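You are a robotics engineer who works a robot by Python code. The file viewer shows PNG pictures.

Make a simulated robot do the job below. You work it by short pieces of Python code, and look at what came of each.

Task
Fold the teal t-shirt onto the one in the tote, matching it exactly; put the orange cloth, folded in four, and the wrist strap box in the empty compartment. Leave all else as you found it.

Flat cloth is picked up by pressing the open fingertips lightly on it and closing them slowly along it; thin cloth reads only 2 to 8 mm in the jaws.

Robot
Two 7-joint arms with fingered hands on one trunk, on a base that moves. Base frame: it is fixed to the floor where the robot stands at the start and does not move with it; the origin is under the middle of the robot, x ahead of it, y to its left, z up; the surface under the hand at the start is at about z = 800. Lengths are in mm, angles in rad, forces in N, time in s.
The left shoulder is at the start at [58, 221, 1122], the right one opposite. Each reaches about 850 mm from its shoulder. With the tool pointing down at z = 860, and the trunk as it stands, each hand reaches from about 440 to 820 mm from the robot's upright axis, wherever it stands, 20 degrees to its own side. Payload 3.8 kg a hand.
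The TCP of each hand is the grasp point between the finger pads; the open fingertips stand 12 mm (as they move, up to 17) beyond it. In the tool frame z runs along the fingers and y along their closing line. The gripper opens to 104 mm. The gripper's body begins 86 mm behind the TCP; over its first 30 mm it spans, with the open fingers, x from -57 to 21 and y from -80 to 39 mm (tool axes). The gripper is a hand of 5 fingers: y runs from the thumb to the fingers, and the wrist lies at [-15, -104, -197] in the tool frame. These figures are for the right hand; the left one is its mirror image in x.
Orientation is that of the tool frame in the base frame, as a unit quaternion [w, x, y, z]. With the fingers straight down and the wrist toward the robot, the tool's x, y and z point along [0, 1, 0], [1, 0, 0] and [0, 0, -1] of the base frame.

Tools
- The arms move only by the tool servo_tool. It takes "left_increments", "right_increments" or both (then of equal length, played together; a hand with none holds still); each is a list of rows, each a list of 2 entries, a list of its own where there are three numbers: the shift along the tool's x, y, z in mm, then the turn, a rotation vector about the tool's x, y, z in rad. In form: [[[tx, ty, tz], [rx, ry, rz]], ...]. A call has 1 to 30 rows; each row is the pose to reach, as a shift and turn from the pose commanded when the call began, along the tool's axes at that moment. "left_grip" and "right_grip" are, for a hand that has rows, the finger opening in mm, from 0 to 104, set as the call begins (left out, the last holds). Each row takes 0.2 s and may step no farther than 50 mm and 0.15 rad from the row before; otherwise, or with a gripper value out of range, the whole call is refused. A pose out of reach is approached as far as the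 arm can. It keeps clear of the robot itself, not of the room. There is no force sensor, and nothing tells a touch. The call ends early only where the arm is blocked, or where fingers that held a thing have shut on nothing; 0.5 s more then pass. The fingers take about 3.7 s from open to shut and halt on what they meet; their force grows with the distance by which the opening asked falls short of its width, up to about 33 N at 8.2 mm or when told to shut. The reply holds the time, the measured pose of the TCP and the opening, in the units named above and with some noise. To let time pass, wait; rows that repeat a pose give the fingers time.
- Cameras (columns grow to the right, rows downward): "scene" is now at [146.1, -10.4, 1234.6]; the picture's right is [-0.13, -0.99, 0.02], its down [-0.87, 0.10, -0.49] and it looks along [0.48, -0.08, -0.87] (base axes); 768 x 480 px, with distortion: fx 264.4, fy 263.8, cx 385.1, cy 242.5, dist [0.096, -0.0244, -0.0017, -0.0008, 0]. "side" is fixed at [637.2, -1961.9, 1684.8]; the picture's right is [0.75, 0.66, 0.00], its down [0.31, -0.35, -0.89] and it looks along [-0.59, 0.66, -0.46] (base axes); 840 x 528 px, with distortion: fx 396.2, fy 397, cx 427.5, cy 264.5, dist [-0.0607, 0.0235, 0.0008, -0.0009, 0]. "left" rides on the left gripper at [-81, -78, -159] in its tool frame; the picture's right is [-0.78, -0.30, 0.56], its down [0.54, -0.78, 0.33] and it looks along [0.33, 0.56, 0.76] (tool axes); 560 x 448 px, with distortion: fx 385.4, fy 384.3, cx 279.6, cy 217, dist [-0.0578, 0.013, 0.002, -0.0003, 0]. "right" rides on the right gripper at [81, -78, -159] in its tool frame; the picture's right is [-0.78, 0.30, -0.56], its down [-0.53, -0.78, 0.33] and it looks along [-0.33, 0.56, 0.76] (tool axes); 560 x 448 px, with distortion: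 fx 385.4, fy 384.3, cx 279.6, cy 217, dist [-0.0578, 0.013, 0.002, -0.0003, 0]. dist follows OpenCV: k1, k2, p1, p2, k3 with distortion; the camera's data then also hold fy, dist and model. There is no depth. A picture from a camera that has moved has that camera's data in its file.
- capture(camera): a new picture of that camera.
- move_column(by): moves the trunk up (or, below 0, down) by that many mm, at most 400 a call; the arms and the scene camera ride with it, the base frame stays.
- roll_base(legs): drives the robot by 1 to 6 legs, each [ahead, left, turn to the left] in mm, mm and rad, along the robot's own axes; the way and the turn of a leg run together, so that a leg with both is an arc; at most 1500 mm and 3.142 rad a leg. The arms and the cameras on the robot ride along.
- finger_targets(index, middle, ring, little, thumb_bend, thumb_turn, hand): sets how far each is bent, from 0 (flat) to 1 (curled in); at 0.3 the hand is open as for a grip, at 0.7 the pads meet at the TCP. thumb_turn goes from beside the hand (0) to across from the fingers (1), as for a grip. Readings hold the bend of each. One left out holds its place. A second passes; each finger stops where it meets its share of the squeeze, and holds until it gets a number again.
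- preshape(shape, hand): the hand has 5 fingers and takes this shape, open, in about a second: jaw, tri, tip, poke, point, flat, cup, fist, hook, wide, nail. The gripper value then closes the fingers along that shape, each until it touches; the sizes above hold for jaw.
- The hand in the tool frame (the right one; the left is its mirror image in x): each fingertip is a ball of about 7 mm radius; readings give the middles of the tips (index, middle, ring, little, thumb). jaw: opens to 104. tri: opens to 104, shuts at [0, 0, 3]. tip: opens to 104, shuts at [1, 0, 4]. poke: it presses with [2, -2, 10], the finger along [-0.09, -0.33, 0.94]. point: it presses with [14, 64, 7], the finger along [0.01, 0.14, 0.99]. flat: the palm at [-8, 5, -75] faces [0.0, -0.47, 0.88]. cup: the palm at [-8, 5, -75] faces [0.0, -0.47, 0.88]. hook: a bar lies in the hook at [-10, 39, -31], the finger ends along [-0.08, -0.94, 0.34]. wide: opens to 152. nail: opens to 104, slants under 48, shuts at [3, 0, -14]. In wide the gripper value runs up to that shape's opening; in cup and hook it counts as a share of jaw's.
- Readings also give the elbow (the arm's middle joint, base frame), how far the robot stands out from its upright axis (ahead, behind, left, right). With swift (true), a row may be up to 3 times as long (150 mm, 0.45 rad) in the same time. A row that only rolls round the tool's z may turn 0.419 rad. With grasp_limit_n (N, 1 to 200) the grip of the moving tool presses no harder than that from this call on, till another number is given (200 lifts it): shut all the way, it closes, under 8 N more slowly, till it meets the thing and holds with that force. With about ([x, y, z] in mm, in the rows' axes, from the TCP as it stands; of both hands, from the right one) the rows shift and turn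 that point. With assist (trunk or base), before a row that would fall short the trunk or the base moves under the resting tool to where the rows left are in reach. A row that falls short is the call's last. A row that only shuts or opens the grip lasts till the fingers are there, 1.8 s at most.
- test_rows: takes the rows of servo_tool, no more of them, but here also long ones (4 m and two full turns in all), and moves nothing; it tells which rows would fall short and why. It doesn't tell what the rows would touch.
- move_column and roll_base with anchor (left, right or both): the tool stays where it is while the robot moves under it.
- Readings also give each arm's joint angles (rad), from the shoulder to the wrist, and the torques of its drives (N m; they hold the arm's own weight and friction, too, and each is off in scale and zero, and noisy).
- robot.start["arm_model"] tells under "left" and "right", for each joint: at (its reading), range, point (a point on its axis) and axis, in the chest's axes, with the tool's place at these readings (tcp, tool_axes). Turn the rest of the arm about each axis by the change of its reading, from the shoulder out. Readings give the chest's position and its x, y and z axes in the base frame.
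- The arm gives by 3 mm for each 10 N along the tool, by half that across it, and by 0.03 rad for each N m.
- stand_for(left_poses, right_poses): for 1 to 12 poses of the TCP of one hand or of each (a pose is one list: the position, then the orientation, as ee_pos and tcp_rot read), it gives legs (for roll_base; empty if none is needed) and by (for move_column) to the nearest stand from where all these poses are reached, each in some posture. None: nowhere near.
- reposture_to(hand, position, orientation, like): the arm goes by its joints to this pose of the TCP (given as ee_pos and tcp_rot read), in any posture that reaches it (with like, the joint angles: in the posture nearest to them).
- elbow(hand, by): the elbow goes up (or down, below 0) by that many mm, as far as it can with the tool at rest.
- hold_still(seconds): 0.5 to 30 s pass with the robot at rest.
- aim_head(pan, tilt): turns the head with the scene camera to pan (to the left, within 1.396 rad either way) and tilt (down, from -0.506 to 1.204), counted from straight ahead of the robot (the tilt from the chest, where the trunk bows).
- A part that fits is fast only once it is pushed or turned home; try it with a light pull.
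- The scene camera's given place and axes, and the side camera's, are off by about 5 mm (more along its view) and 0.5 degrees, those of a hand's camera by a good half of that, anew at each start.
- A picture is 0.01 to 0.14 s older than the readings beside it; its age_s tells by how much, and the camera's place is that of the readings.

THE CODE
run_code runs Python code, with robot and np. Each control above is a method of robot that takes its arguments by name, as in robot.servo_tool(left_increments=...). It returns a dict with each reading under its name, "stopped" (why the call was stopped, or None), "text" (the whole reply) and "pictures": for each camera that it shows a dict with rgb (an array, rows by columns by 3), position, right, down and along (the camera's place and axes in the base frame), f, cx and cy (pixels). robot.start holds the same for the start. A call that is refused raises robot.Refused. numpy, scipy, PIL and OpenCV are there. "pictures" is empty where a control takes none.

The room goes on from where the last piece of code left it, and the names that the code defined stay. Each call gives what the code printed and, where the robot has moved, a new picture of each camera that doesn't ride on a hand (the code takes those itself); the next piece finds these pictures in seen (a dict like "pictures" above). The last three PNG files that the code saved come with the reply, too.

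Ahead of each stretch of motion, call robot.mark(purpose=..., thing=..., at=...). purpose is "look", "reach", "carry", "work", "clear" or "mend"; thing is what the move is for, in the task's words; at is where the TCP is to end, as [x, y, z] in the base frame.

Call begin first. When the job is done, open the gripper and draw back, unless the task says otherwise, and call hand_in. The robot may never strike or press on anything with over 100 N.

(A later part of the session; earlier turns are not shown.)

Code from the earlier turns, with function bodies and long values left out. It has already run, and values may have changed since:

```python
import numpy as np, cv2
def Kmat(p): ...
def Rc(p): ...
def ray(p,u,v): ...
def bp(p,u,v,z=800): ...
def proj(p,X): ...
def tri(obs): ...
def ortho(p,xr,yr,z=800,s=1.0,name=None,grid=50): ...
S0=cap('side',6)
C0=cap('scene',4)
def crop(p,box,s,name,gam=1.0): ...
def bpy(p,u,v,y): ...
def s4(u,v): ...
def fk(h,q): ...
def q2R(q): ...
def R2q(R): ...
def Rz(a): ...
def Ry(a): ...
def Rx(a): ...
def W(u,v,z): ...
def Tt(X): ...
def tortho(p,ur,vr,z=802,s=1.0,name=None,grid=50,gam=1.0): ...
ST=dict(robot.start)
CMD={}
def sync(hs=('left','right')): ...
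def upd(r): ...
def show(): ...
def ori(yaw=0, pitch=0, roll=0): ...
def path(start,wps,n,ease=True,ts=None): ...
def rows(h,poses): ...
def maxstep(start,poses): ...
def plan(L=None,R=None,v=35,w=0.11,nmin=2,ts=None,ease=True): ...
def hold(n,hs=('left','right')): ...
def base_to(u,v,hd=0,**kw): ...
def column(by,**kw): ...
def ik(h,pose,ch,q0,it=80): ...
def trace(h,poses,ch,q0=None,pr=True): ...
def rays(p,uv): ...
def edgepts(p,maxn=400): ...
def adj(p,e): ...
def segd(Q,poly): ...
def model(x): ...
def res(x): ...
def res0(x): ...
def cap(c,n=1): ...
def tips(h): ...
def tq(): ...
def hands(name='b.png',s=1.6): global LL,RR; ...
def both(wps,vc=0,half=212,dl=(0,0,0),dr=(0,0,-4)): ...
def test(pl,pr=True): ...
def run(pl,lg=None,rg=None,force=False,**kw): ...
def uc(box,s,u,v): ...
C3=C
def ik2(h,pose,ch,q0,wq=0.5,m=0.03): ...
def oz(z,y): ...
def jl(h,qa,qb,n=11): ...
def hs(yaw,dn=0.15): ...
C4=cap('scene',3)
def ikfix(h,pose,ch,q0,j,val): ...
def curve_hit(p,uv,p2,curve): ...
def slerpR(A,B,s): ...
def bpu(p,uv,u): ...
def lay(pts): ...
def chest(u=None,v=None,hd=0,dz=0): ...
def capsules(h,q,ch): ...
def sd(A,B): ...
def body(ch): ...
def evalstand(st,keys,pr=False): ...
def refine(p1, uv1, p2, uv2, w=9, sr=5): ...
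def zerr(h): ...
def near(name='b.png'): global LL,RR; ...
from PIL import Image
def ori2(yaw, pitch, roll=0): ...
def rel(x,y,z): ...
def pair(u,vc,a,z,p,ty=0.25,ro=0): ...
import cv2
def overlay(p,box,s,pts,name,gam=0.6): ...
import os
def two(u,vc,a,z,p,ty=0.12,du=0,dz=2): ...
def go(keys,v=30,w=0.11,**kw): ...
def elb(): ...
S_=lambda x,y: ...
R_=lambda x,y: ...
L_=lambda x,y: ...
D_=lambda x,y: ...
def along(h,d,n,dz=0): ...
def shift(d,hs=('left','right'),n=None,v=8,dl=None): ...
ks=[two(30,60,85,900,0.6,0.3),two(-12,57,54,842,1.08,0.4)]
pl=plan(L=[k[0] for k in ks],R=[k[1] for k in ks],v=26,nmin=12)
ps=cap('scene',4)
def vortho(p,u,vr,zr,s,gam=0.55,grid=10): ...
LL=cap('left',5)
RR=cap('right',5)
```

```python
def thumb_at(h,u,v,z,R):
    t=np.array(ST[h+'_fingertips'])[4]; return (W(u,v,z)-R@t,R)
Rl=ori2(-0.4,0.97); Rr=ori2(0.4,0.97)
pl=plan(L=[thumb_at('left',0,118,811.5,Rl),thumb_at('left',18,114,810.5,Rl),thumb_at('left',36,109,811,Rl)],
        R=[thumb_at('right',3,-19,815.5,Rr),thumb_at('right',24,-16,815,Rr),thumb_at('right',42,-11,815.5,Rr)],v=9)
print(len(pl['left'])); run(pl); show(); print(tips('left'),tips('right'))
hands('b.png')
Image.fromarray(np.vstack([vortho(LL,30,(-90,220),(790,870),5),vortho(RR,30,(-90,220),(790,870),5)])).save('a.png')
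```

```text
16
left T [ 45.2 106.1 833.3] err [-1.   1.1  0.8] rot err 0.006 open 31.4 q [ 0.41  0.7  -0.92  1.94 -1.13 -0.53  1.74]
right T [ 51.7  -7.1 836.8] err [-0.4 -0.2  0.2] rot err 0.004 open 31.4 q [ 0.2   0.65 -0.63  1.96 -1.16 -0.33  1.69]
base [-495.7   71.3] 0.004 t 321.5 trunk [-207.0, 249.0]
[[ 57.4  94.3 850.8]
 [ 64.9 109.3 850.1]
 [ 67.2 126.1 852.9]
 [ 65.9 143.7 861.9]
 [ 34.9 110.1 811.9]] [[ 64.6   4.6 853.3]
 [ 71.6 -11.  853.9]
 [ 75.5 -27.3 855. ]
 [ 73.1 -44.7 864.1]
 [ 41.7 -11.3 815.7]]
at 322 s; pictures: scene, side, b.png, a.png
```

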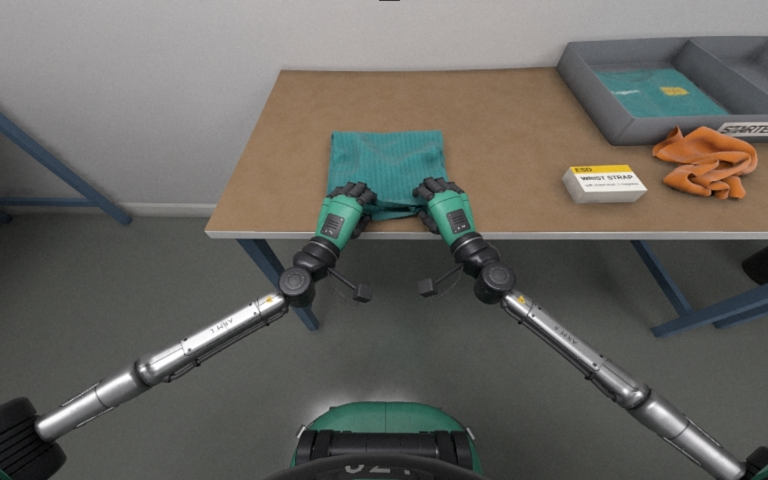

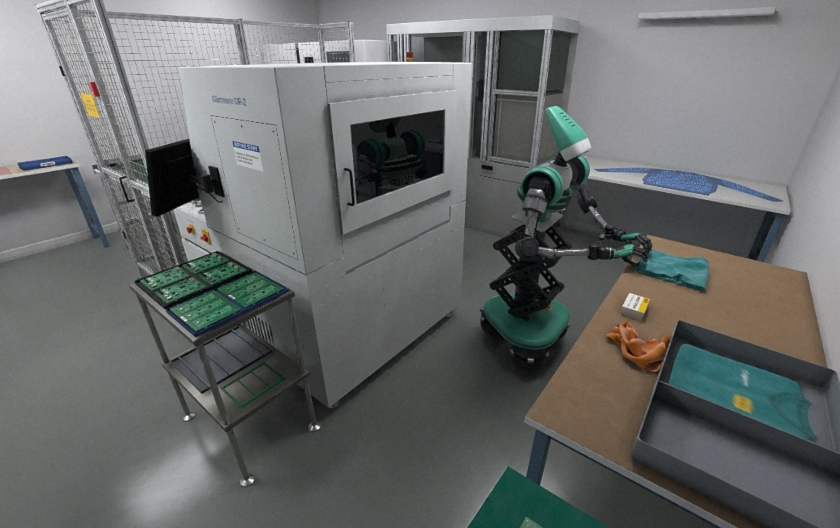

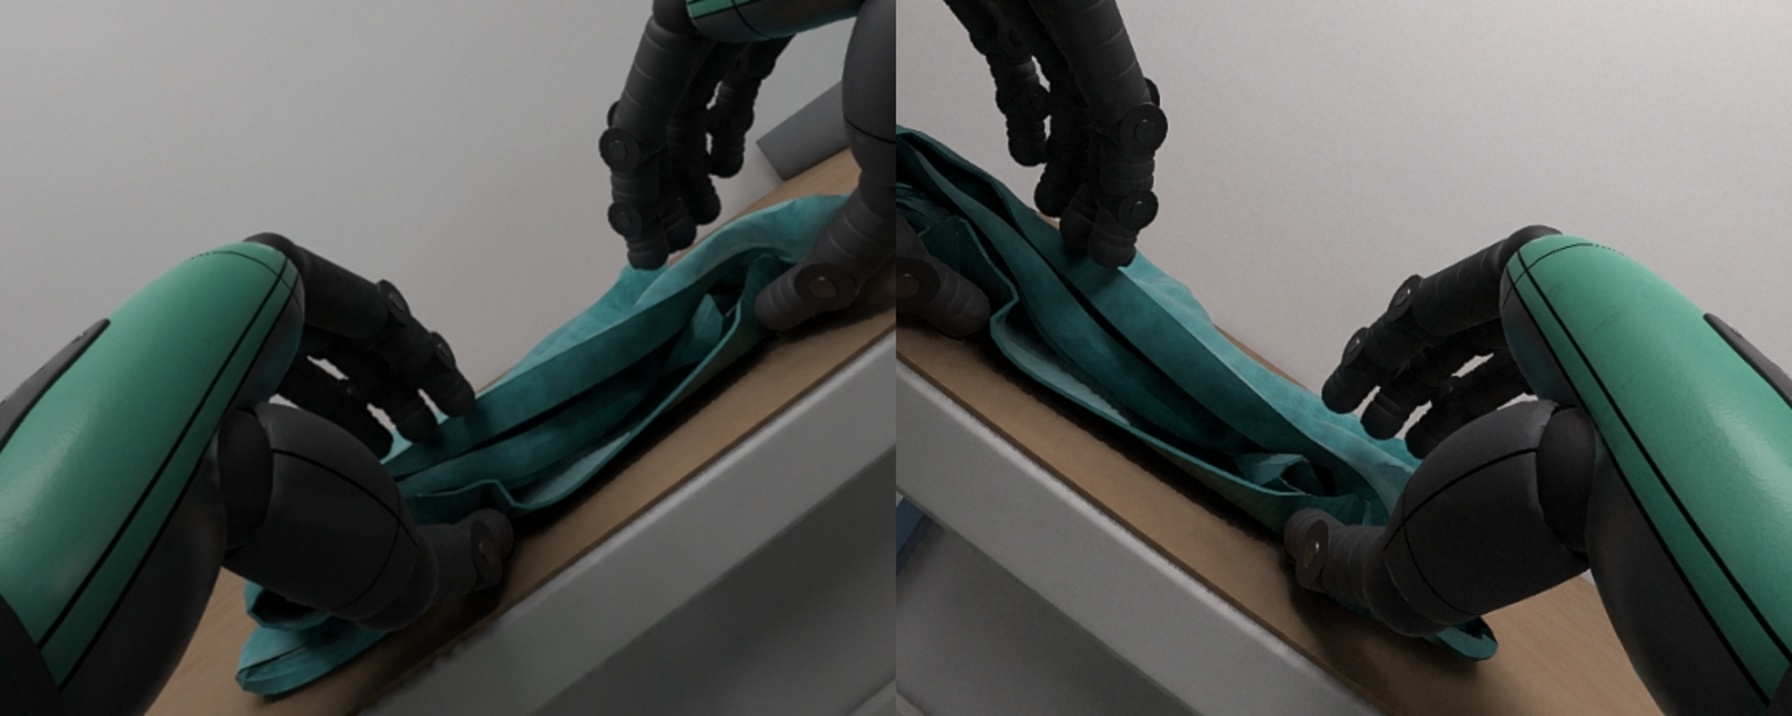

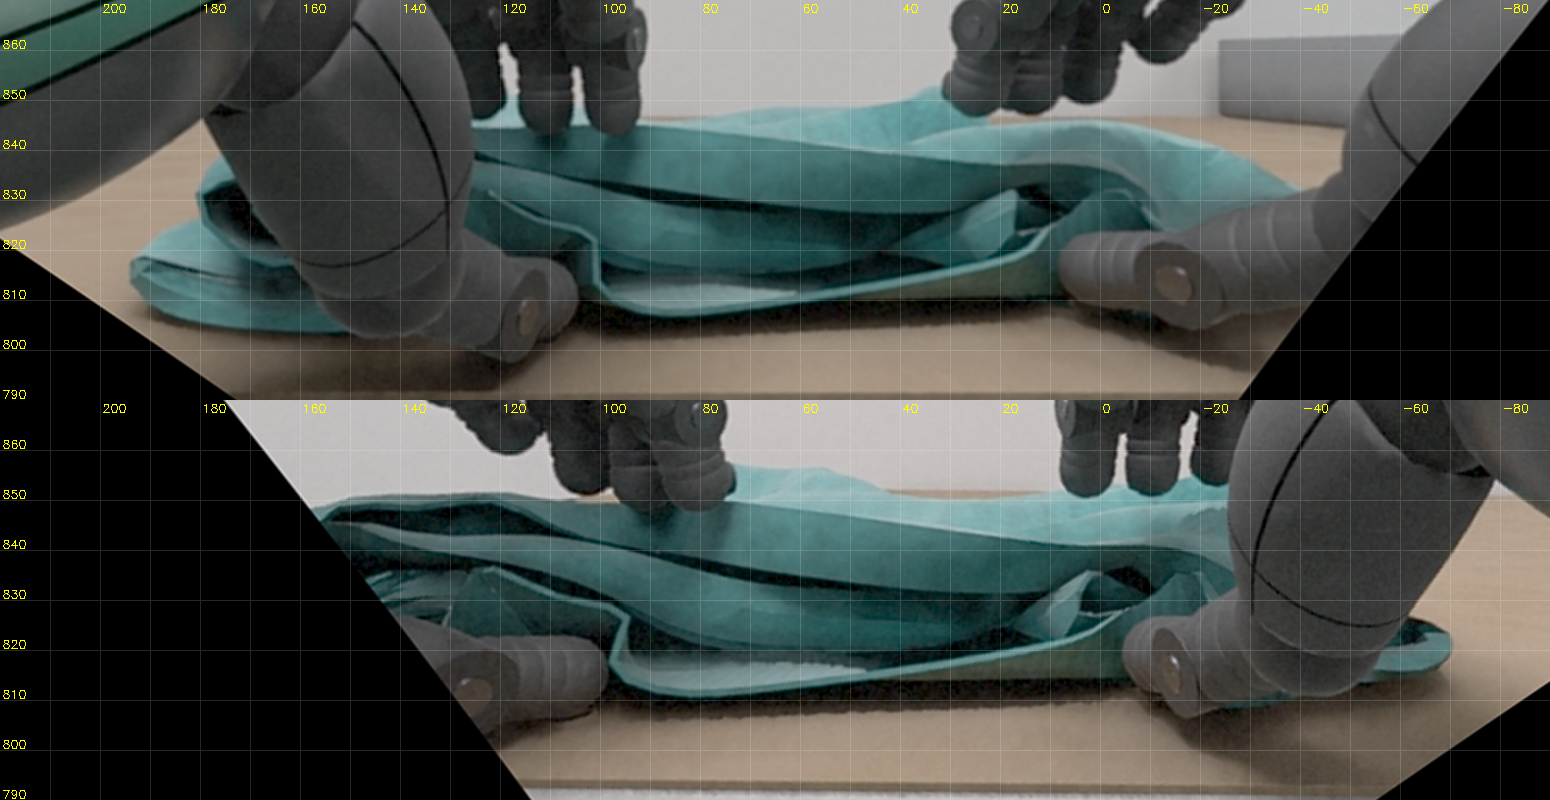

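```python
pl={h:along(h,[0,-5,8],8)+[along(h,[0,-5,8],1)[0]]*2 for h in('left','right')}
run(pl,lg=0,rg=0,grasp_limit_n=14); show(); print(tips('left'),tips('right')); near('c.png')
robot.mark(purpose='work',thing='teal t-shirt (draw to the table edge)',at=W(-50,52,828).round().tolist())
run(shift((-28,0,0),v=8)); show()
hands('b.png'); pd=cap('side',4); tortho(pd,(-100,400),(-130,280),820,1.6,'a.png',gam=0.7)
```

```text
left T [ 48.3 104.8 825. ] err [-1.4  1.2  1.2] rot err 0.006 open 0.0 q [ 0.42  0.68 -0.93  1.91 -1.17 -0.53  1.78]
right T [ 55.4  -5.5 828. ] err [-0.2 -0.1  0. ] rot err 0.004 open 0.0 q [ 0.2   0.62 -0.62  1.93 -1.22 -0.31  1.72]
base [-495.7   71.3] 0.004 t 324.0 trunk [-207.0, 249.0]
[[ 51.1  98.1 824.6]
 [ 59.  112.2 827.2]
 [ 60.8 129.7 825.5]
 [ 55.4 147.6 833.3]
 [ 46.8 105.6 813.7]] [[ 59.1   0.1 828.6]
 [ 65.  -13.2 828.1]
 [ 66.3 -31.3 828.3]
 [ 63.3 -48.  836.2]
 [ 53.7  -7.1 818.5]]
left T [ 21.  104.7 824.6] err [-0.6  1.1  0.8] rot err 0.004 open 0.0 q [ 0.35  0.72 -0.94  1.99 -1.2  -0.57  1.78]
right T [ 27.8  -5.4 827.9] err [ 0.2 -0.1 -0.1] rot err 0.004 open 0.0 q [ 0.12  0.65 -0.61  2.01 -1.27 -0.35  1.75]
base [-495.7   71.3] 0.004 t 327.0 trunk [-207.0, 249.0]
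at 331 s; pictures: scene, side, c.png, b.png, a.png
```

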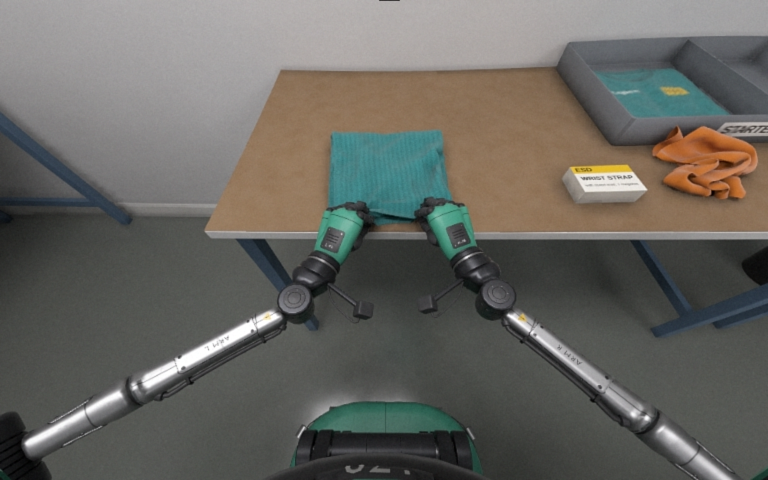

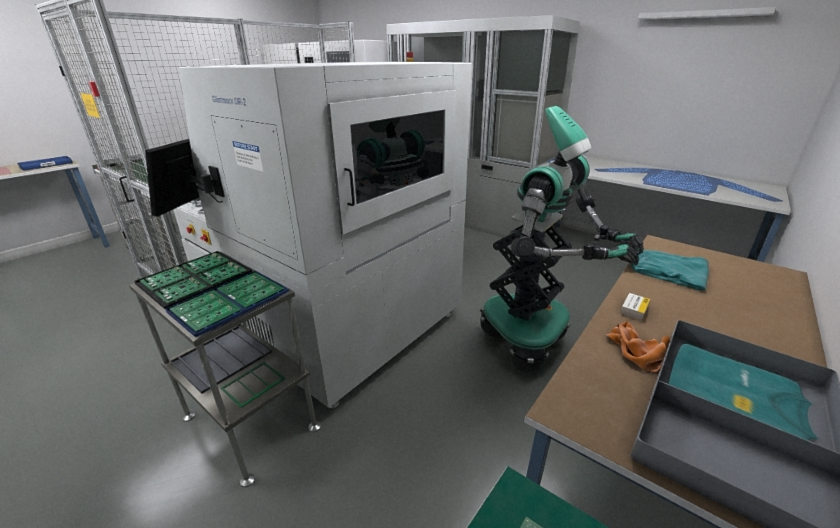

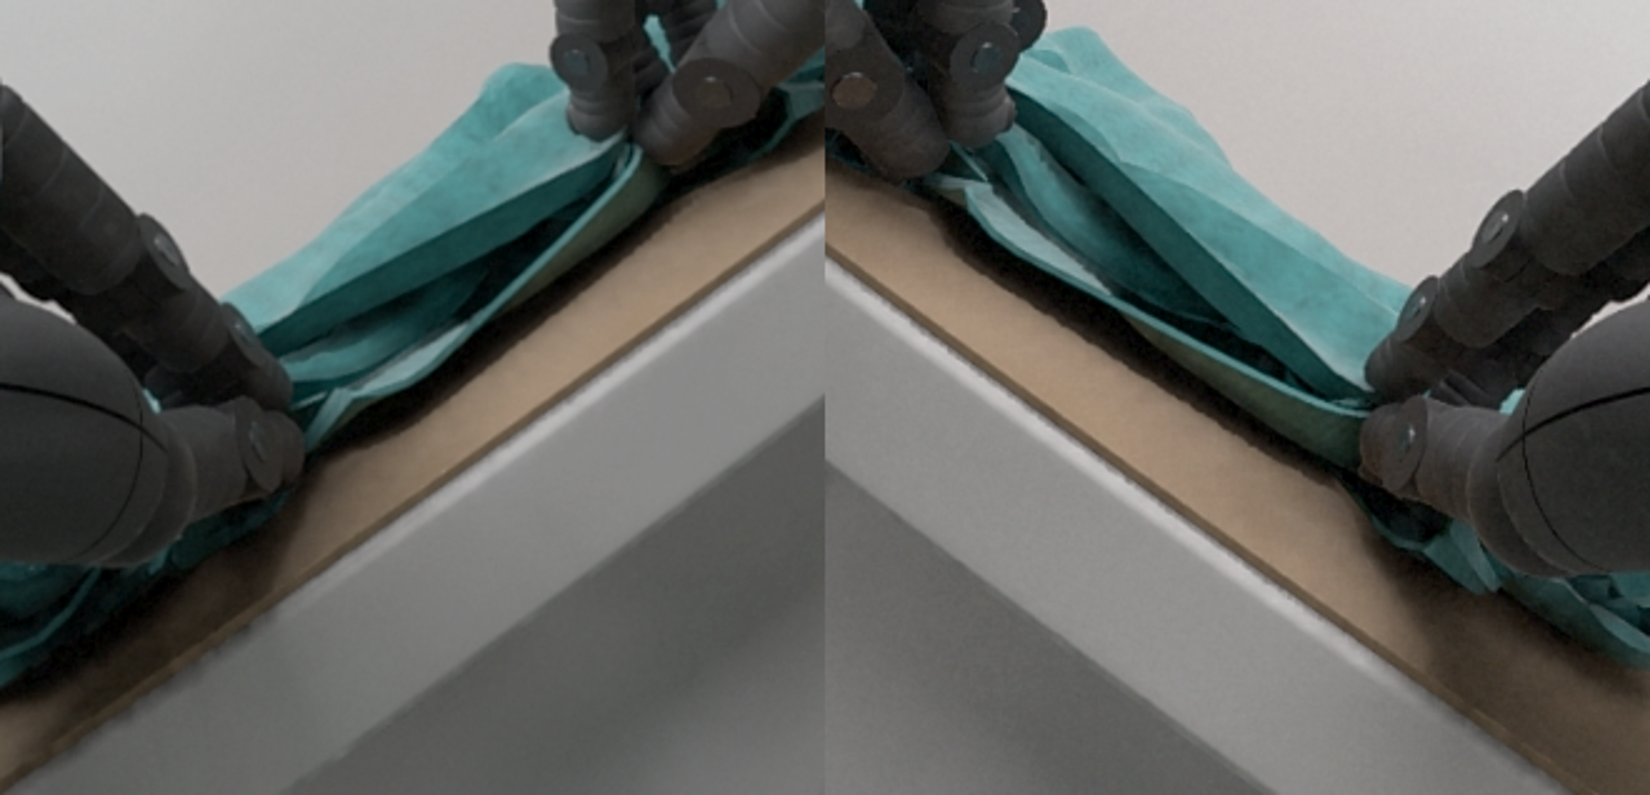

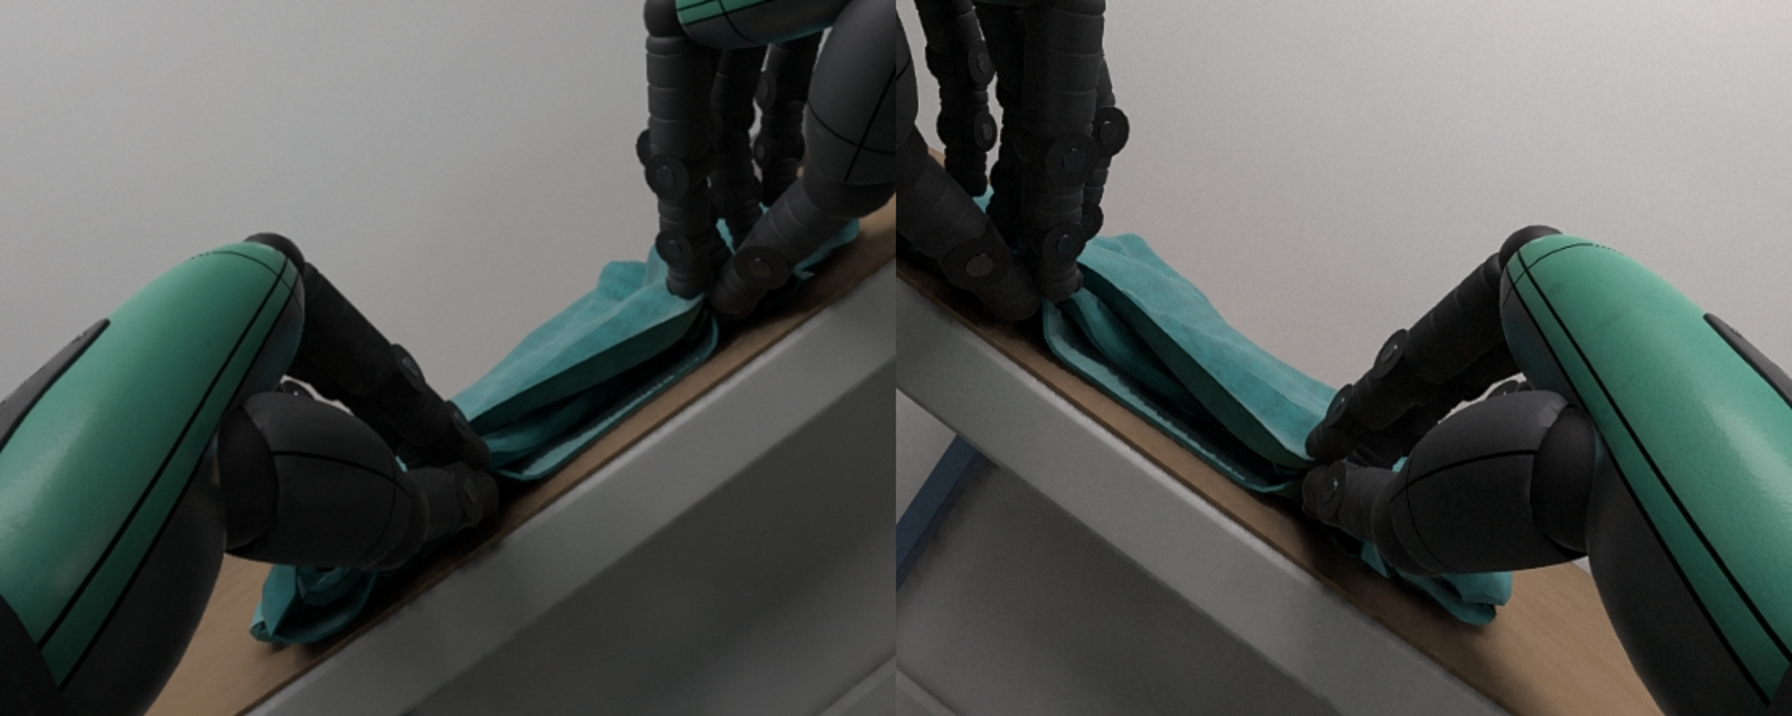

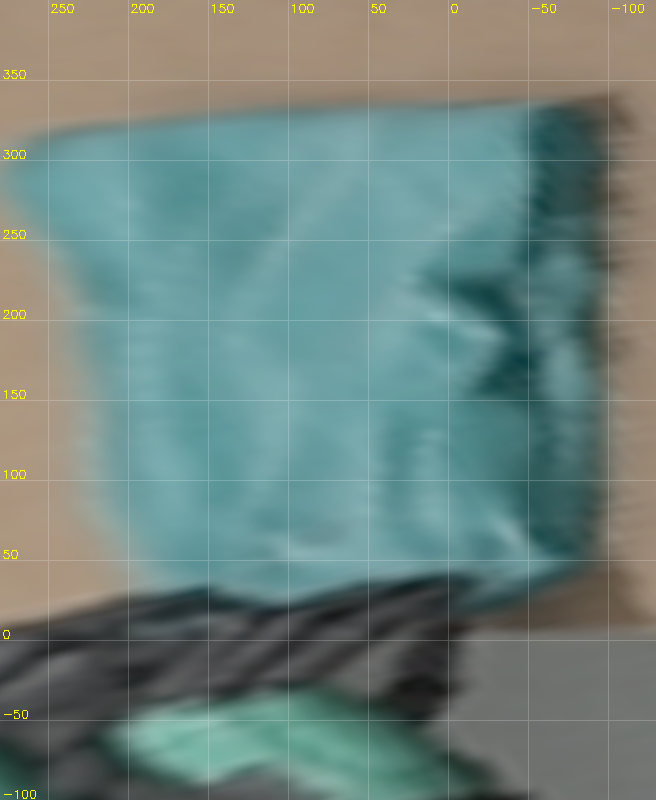

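```python
run(shift((-80,0,-4),v=12)); show(); elb()
hands('b.png'); pd=cap('side',4); tortho(pd,(-100,400),(-130,280),820,1.6,'a.png',gam=0.7)
ps=cap('scene',4); crop(ps,(300,120,480,290),6,'c.png',0.7)
```

```text
left T [-59.1 104.6 820.1] err [-0.8  1.   0.3] rot err 0.005 open 0.0 q [ 0.18  0.82 -0.99  2.17 -1.34 -0.7   1.8 ]
right T [-53.   -4.8 823.4] err [-0.6  0.6 -0.6] rot err 0.006 open 0.0 q [-0.13  0.75 -0.61  2.2  -1.48 -0.46  1.87]
base [-495.7   71.3] 0.004 t 336.7 trunk [-207.0, 249.0]
elbows [-418.  485.  910.] [-476. -341.  904.]
at 343 s; pictures: scene, side, b.png, a.png, c.png
```

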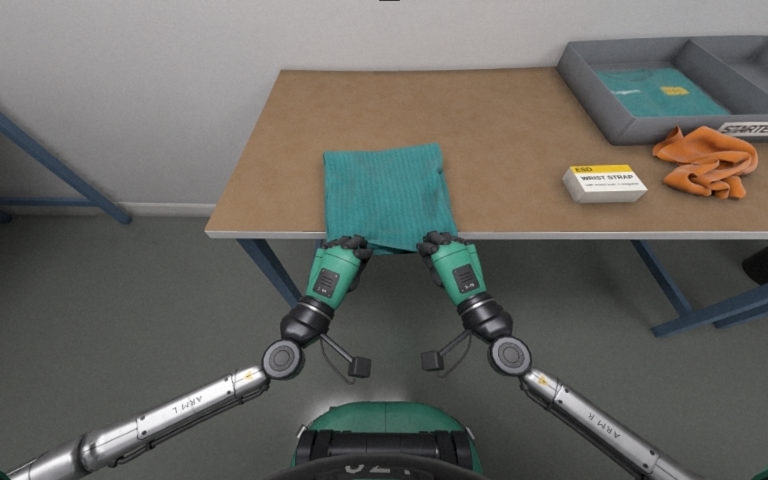

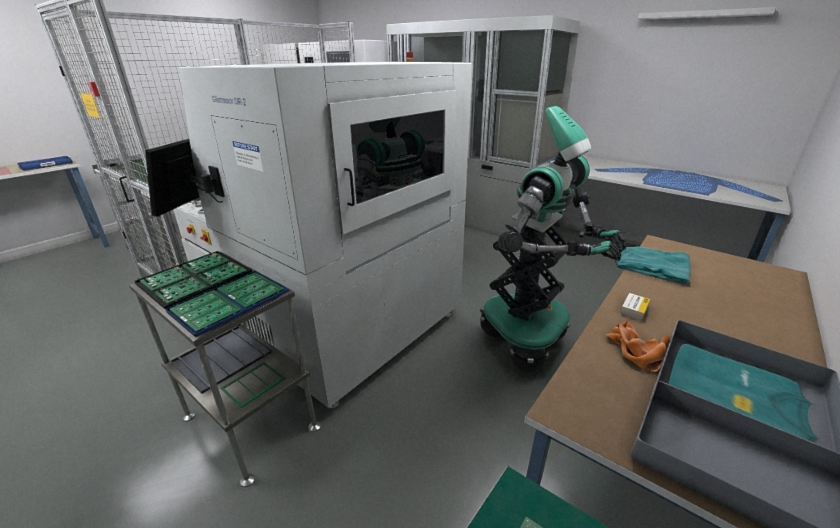

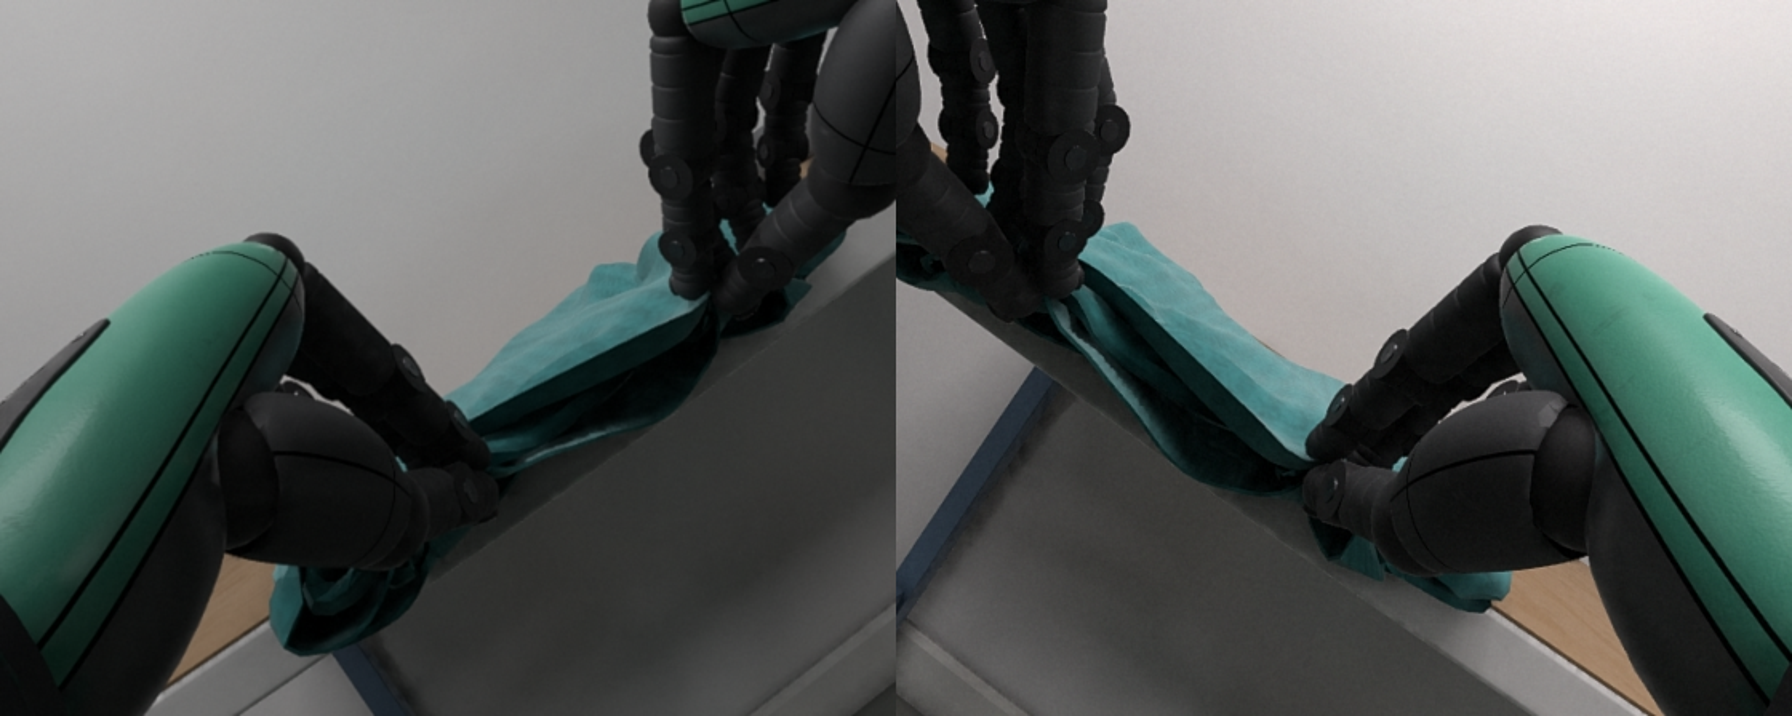

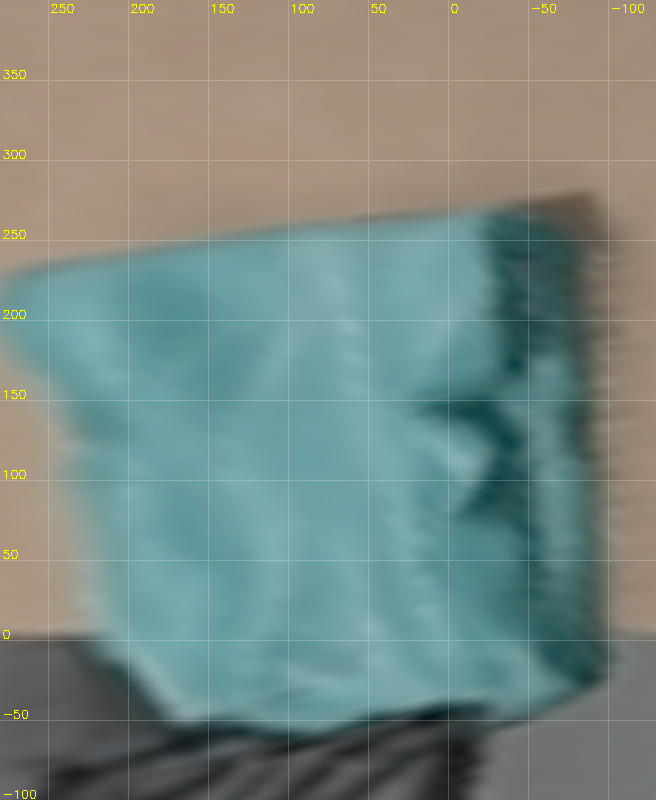

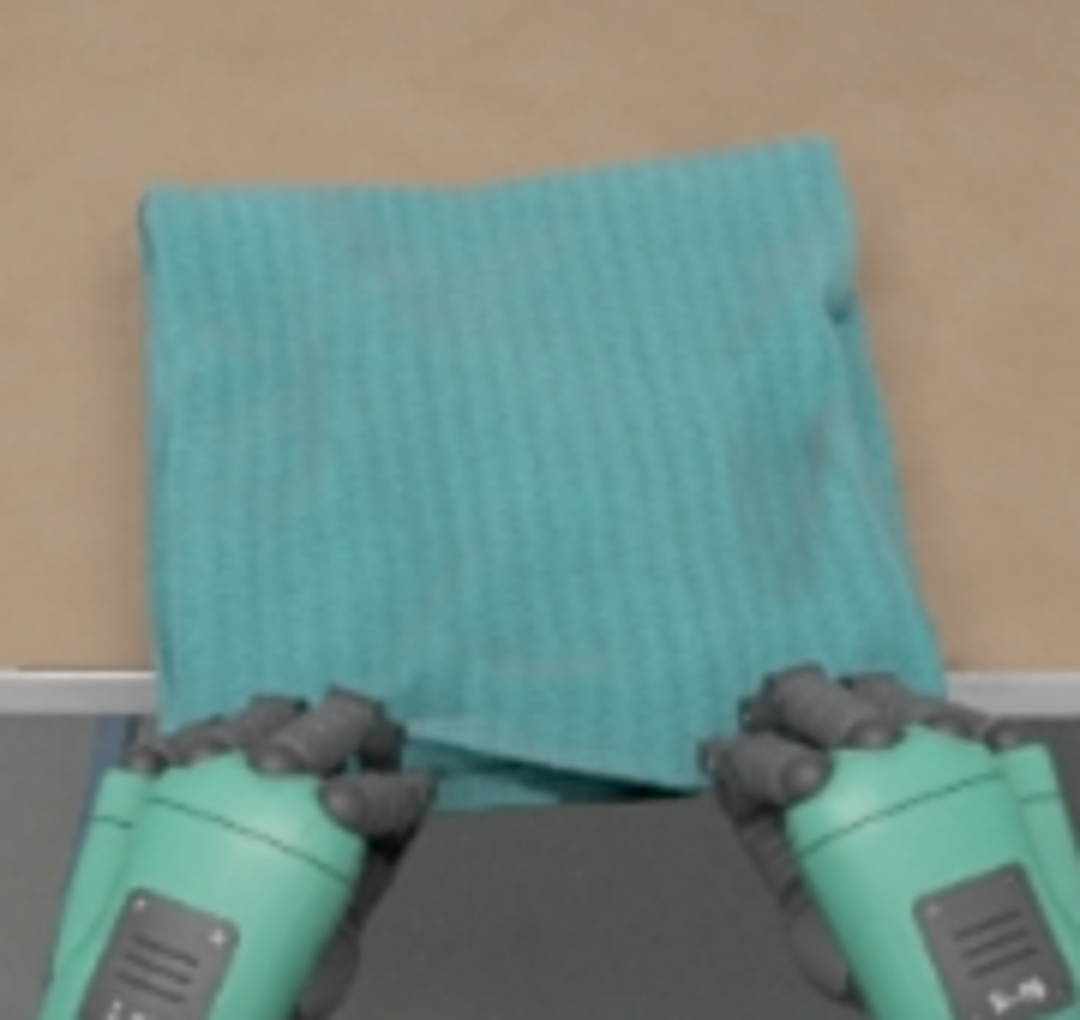

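```python
D=lambda *d: W(*d)-W(0,0,0)
run(plan(L=[(CMD['left'][0]+D(-7,0,0),CMD['left'][1])],R=[(CMD['right'][0]+D(-27,0,0),CMD['right'][1])],v=9)); show()
pd=cap('side',4); tortho(pd,(-100,400),(-130,280),820,1.6,'a.png',gam=0.7)
ps=cap('scene',4); tortho(ps,(-100,400),(-130,280),815,1.6,'c.png',gam=0.7)
Image.fromarray(np.hstack([np.array(Image.open('a.png').convert('RGB')),np.array(Image.open('c.png').convert('RGB'))])).save('a.png'); os.remove('c.png')
ks=[two(-80,56,65,815,1.15,0.33),two(-75,58,105,800,1.3,0.22),two(-28,58,113,802,1.3,0.2)]
pl=plan(L=[k[0] for k in ks],R=[k[1] for k in ks],v=14); print(len(pl['left'])); test(pl)
```

```text
left T [-66.9 104.1 820.9] err [-1.6  0.5  1.1] rot err 0.006 open 0.0 q [ 0.16  0.83 -0.99  2.18 -1.35 -0.71  1.8 ]
right T [-79.3  -5.4 823.4] err [ 0.1 -0.  -0.6] rot err 0.004 open 0.0 q [-0.21  0.79 -0.62  2.25 -1.55 -0.5   1.91]
base [-495.7   71.3] 0.004 t 347.8 trunk [-207.0, 249.0]
20
test(20 rows): ['every row is in reach']
at 349 s; pictures: scene, side, a.png
```

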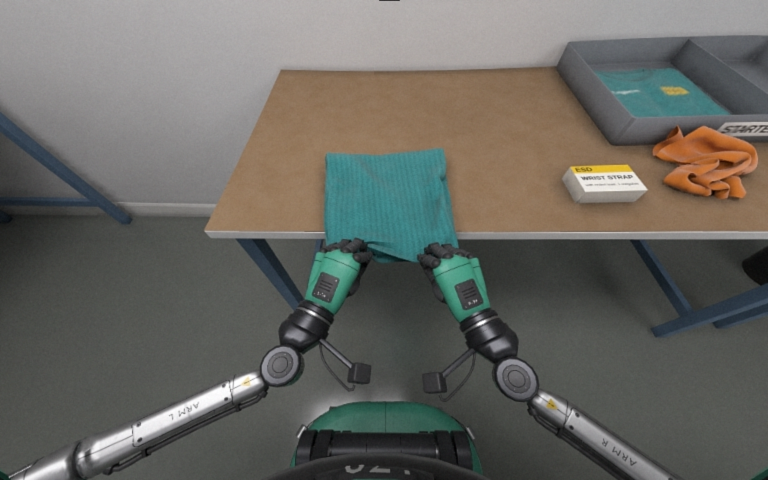

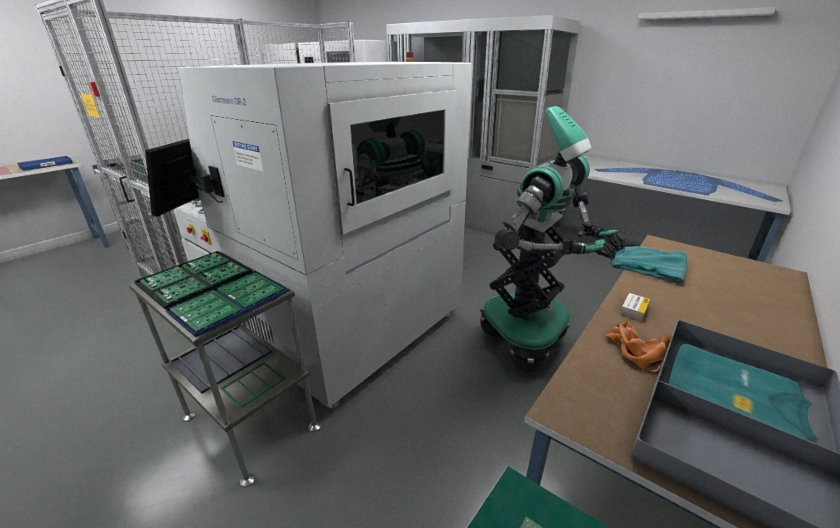

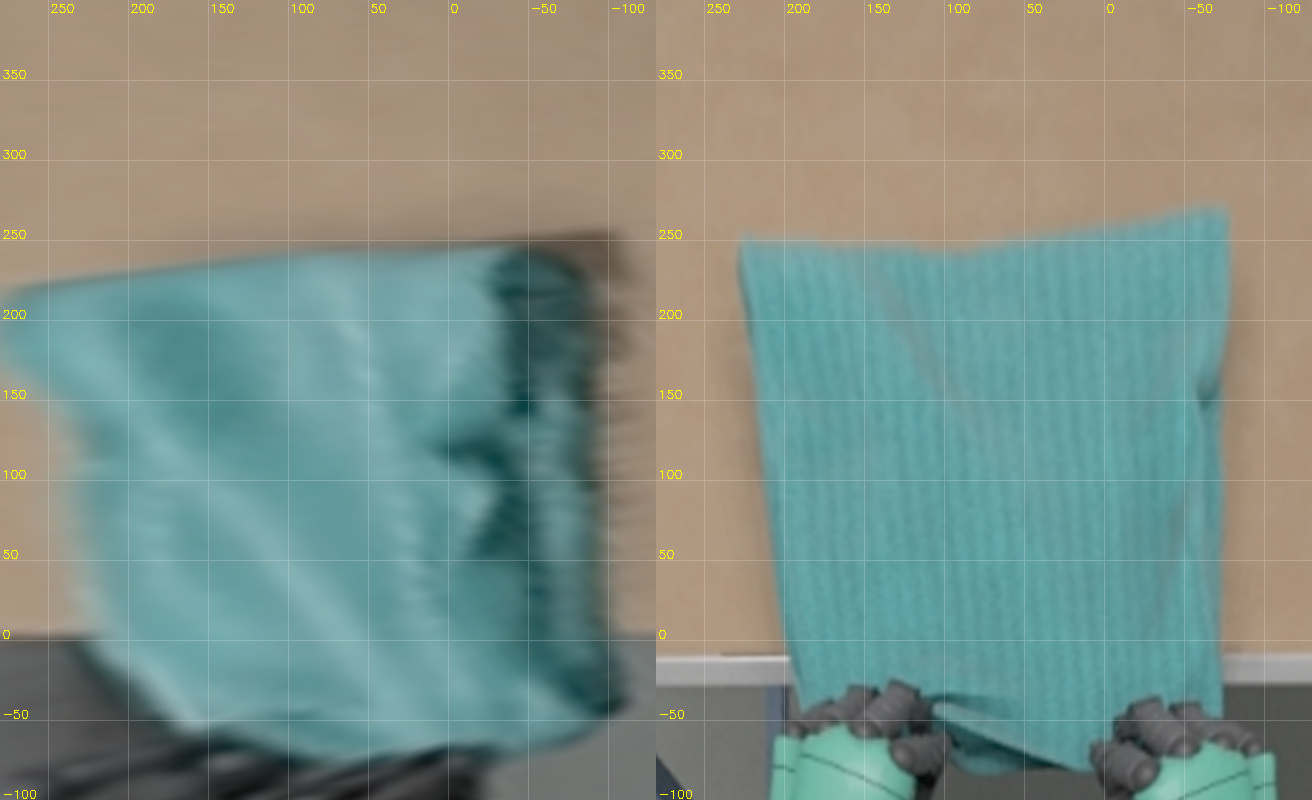

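```python
robot.mark(purpose='reach',thing='teal t-shirt shoulders',at=W(-14,61,815).round().tolist())
Lk=[(W(-72,105,817),ori2(-0.4,1.02)),(W(-100,118,808),ori2(-0.33,1.15)),(W(-92,165,801),ori2(-0.22,1.28)),(W(-70,168,800),ori2(-0.2,1.3))]
Rk=[(W(-83,-6,820),ori2(0.4,1.02)),(W(-106,-14,812),ori2(0.33,1.15)),(W(-94,-45,805),ori2(0.22,1.28)),(W(-70,-47,804),ori2(0.2,1.3))]
pl=plan(L=Lk,R=Rk,v=16,nmin=16,ts=[0,0.25,0.5,0.8,1],ease=False); print(len(pl['left']))
run(pl,lg=82,rg=82); show(); elb(); print(tips('left'),tips('right'))
hands('b.png'); pd=cap('side',4); crop(pd,(570,220,700,300),10,'a.png',0.7)
ps=cap('scene',4); crop(ps,(300,140,480,290),6,'c.png',0.7)
```

```text
16
left T [-70.8 169.5 800.3] err [-0.8  1.5  0.3] rot err 0.004 open 79.9 q [ 0.12  0.79 -1.05  1.9  -1.91 -1.13  2.26]
right T [-69.6 -47.  803.5] err [ 0.4  0.  -0.5] rot err 0.005 open 81.8 q [-0.11  0.72 -0.77  1.92 -2.08 -0.98  2.36]
base [-495.7   71.3] 0.004 t 352.2 trunk [-207.0, 249.0]
elbows [-435.  478.  903.] [-476. -330.  896.]
[[-55.3 160.2 845.6]
 [-52.6 176.5 845.4]
 [-52.8 193.2 847.7]
 [-64.2 211.7 850.9]
 [-80.9 172.  752. ]] [[-54.5 -37.3 849.3]
 [-51.2 -54.3 848.9]
 [-51.9 -71.4 850.2]
 [-61.1 -88.5 853.3]
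 [-80.1 -48.6 755.6]]
at 352 s; pictures: scene, side, b.png, a.png, c.png
```

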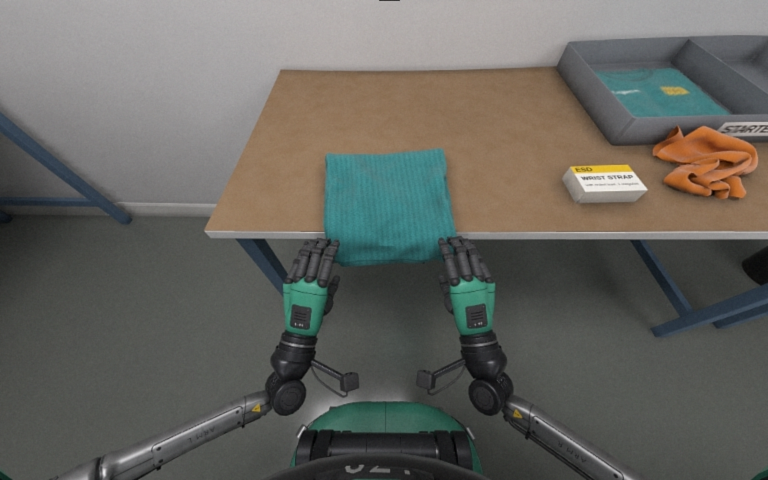

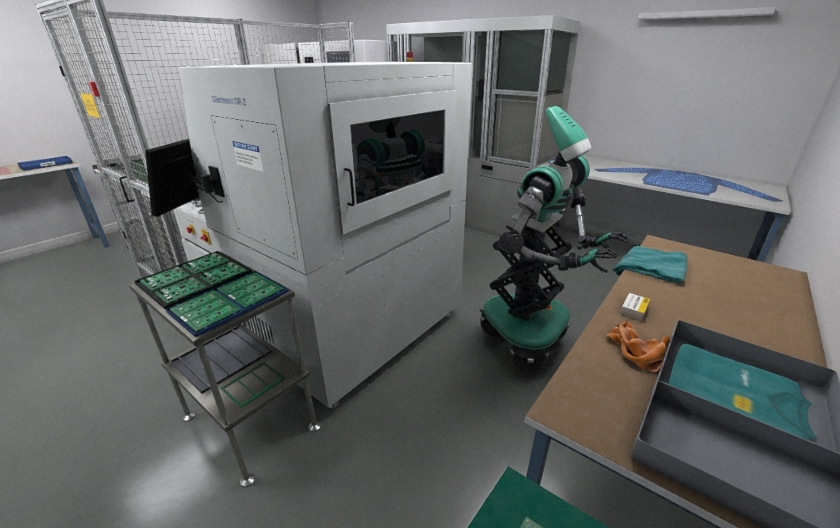

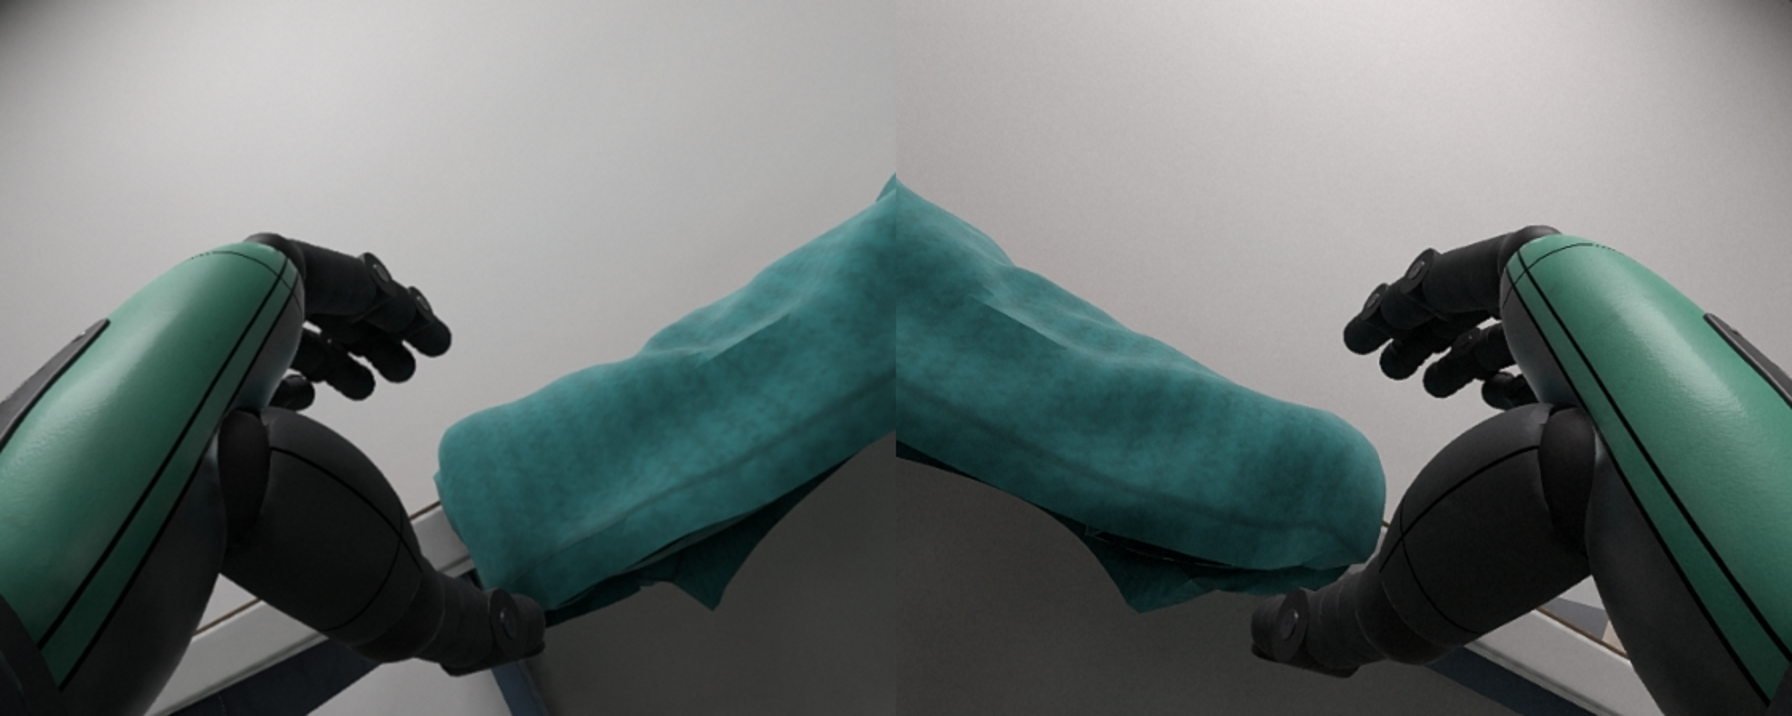

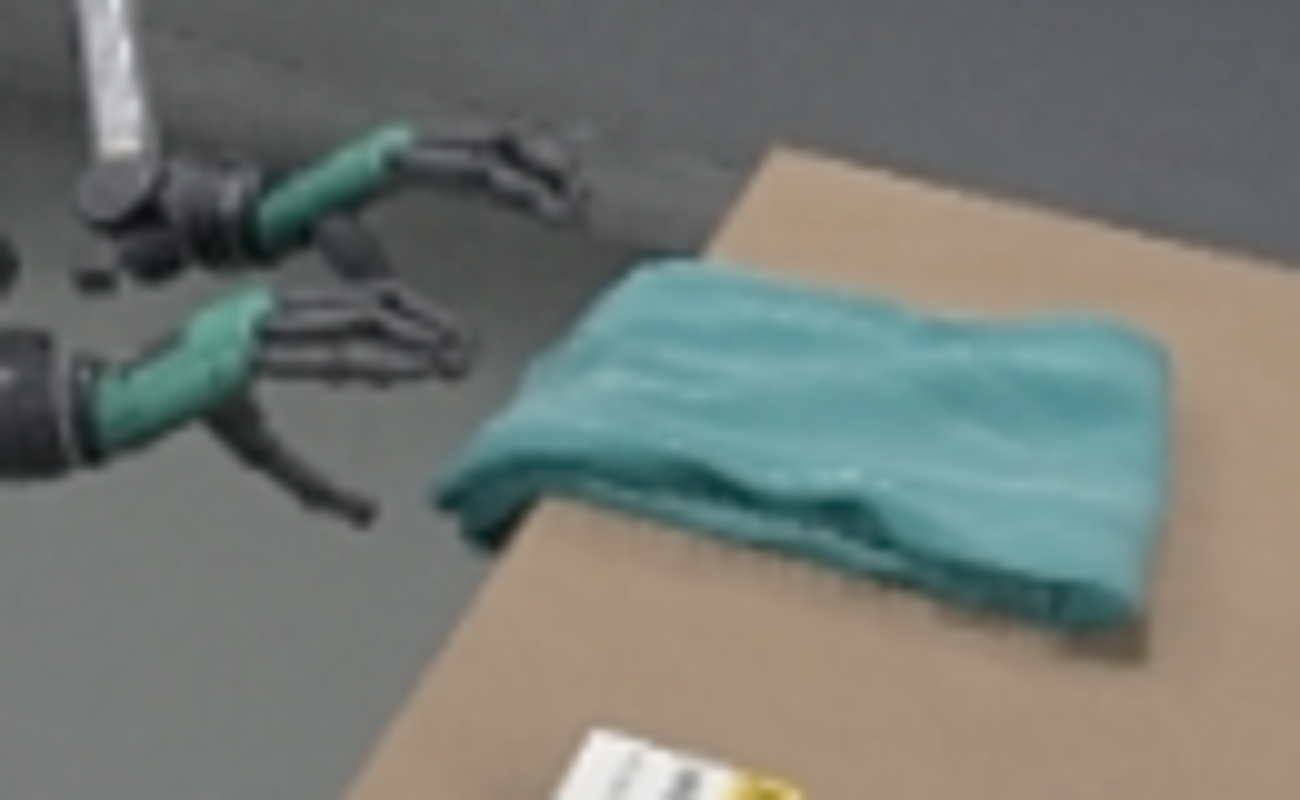

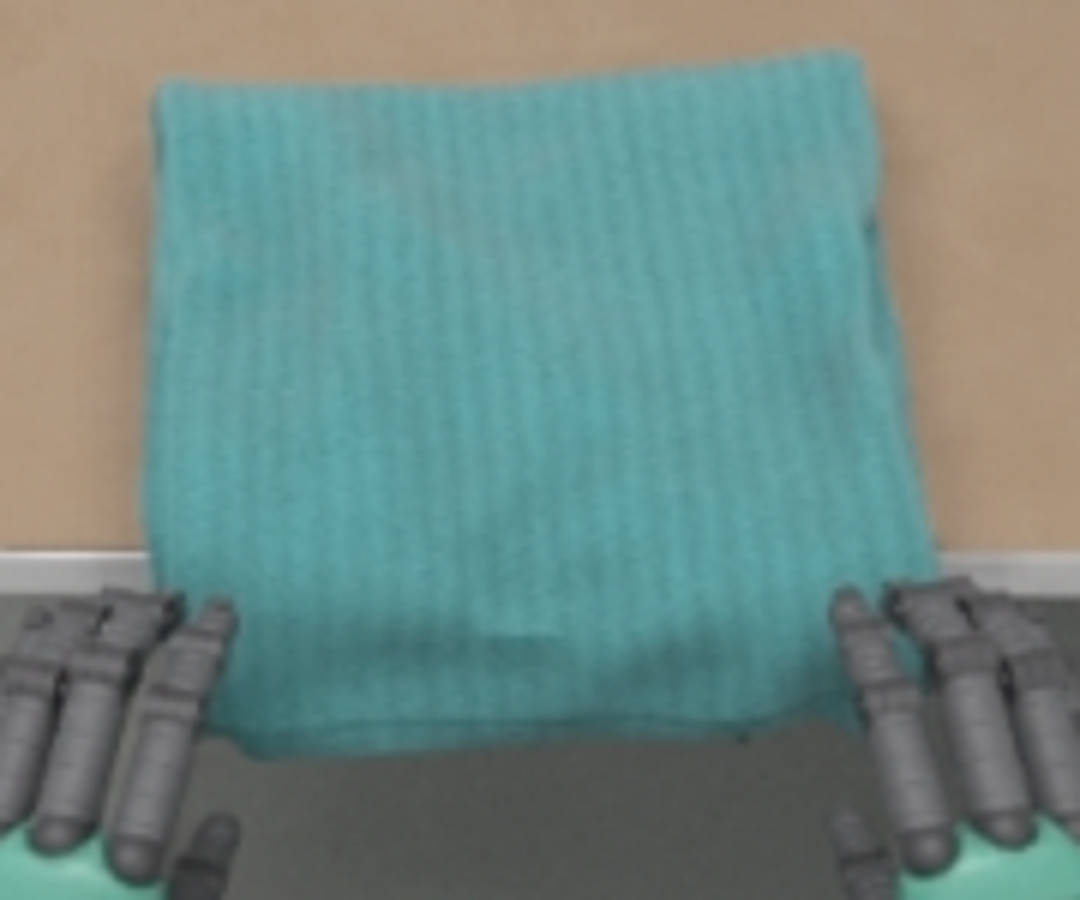

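```python
LL=cap('left',5);RR=cap('right',5)
Image.fromarray(np.vstack([vortho(LL,-35,(-100,230),(725,850),4,0.45),vortho(RR,-35,(-100,230),(725,850),4,0.45)])).save('a.png')
for (x,y) in [(440,490),(490,545)]:
    uu,vv=uc((570,220),10,x,y); print([Tt(bp(pd,uu,vv,z)).round() for z in (750,770,790)])
```

```text
[array([-60.,  20., 750.]), array([-53., -22., 770.]), array([-46., -64., 790.])]
[array([-24., -24., 750.]), array([-18., -65., 770.]), array([ -11., -106.,  790.])]
at 352 s; pictures: a.png
```

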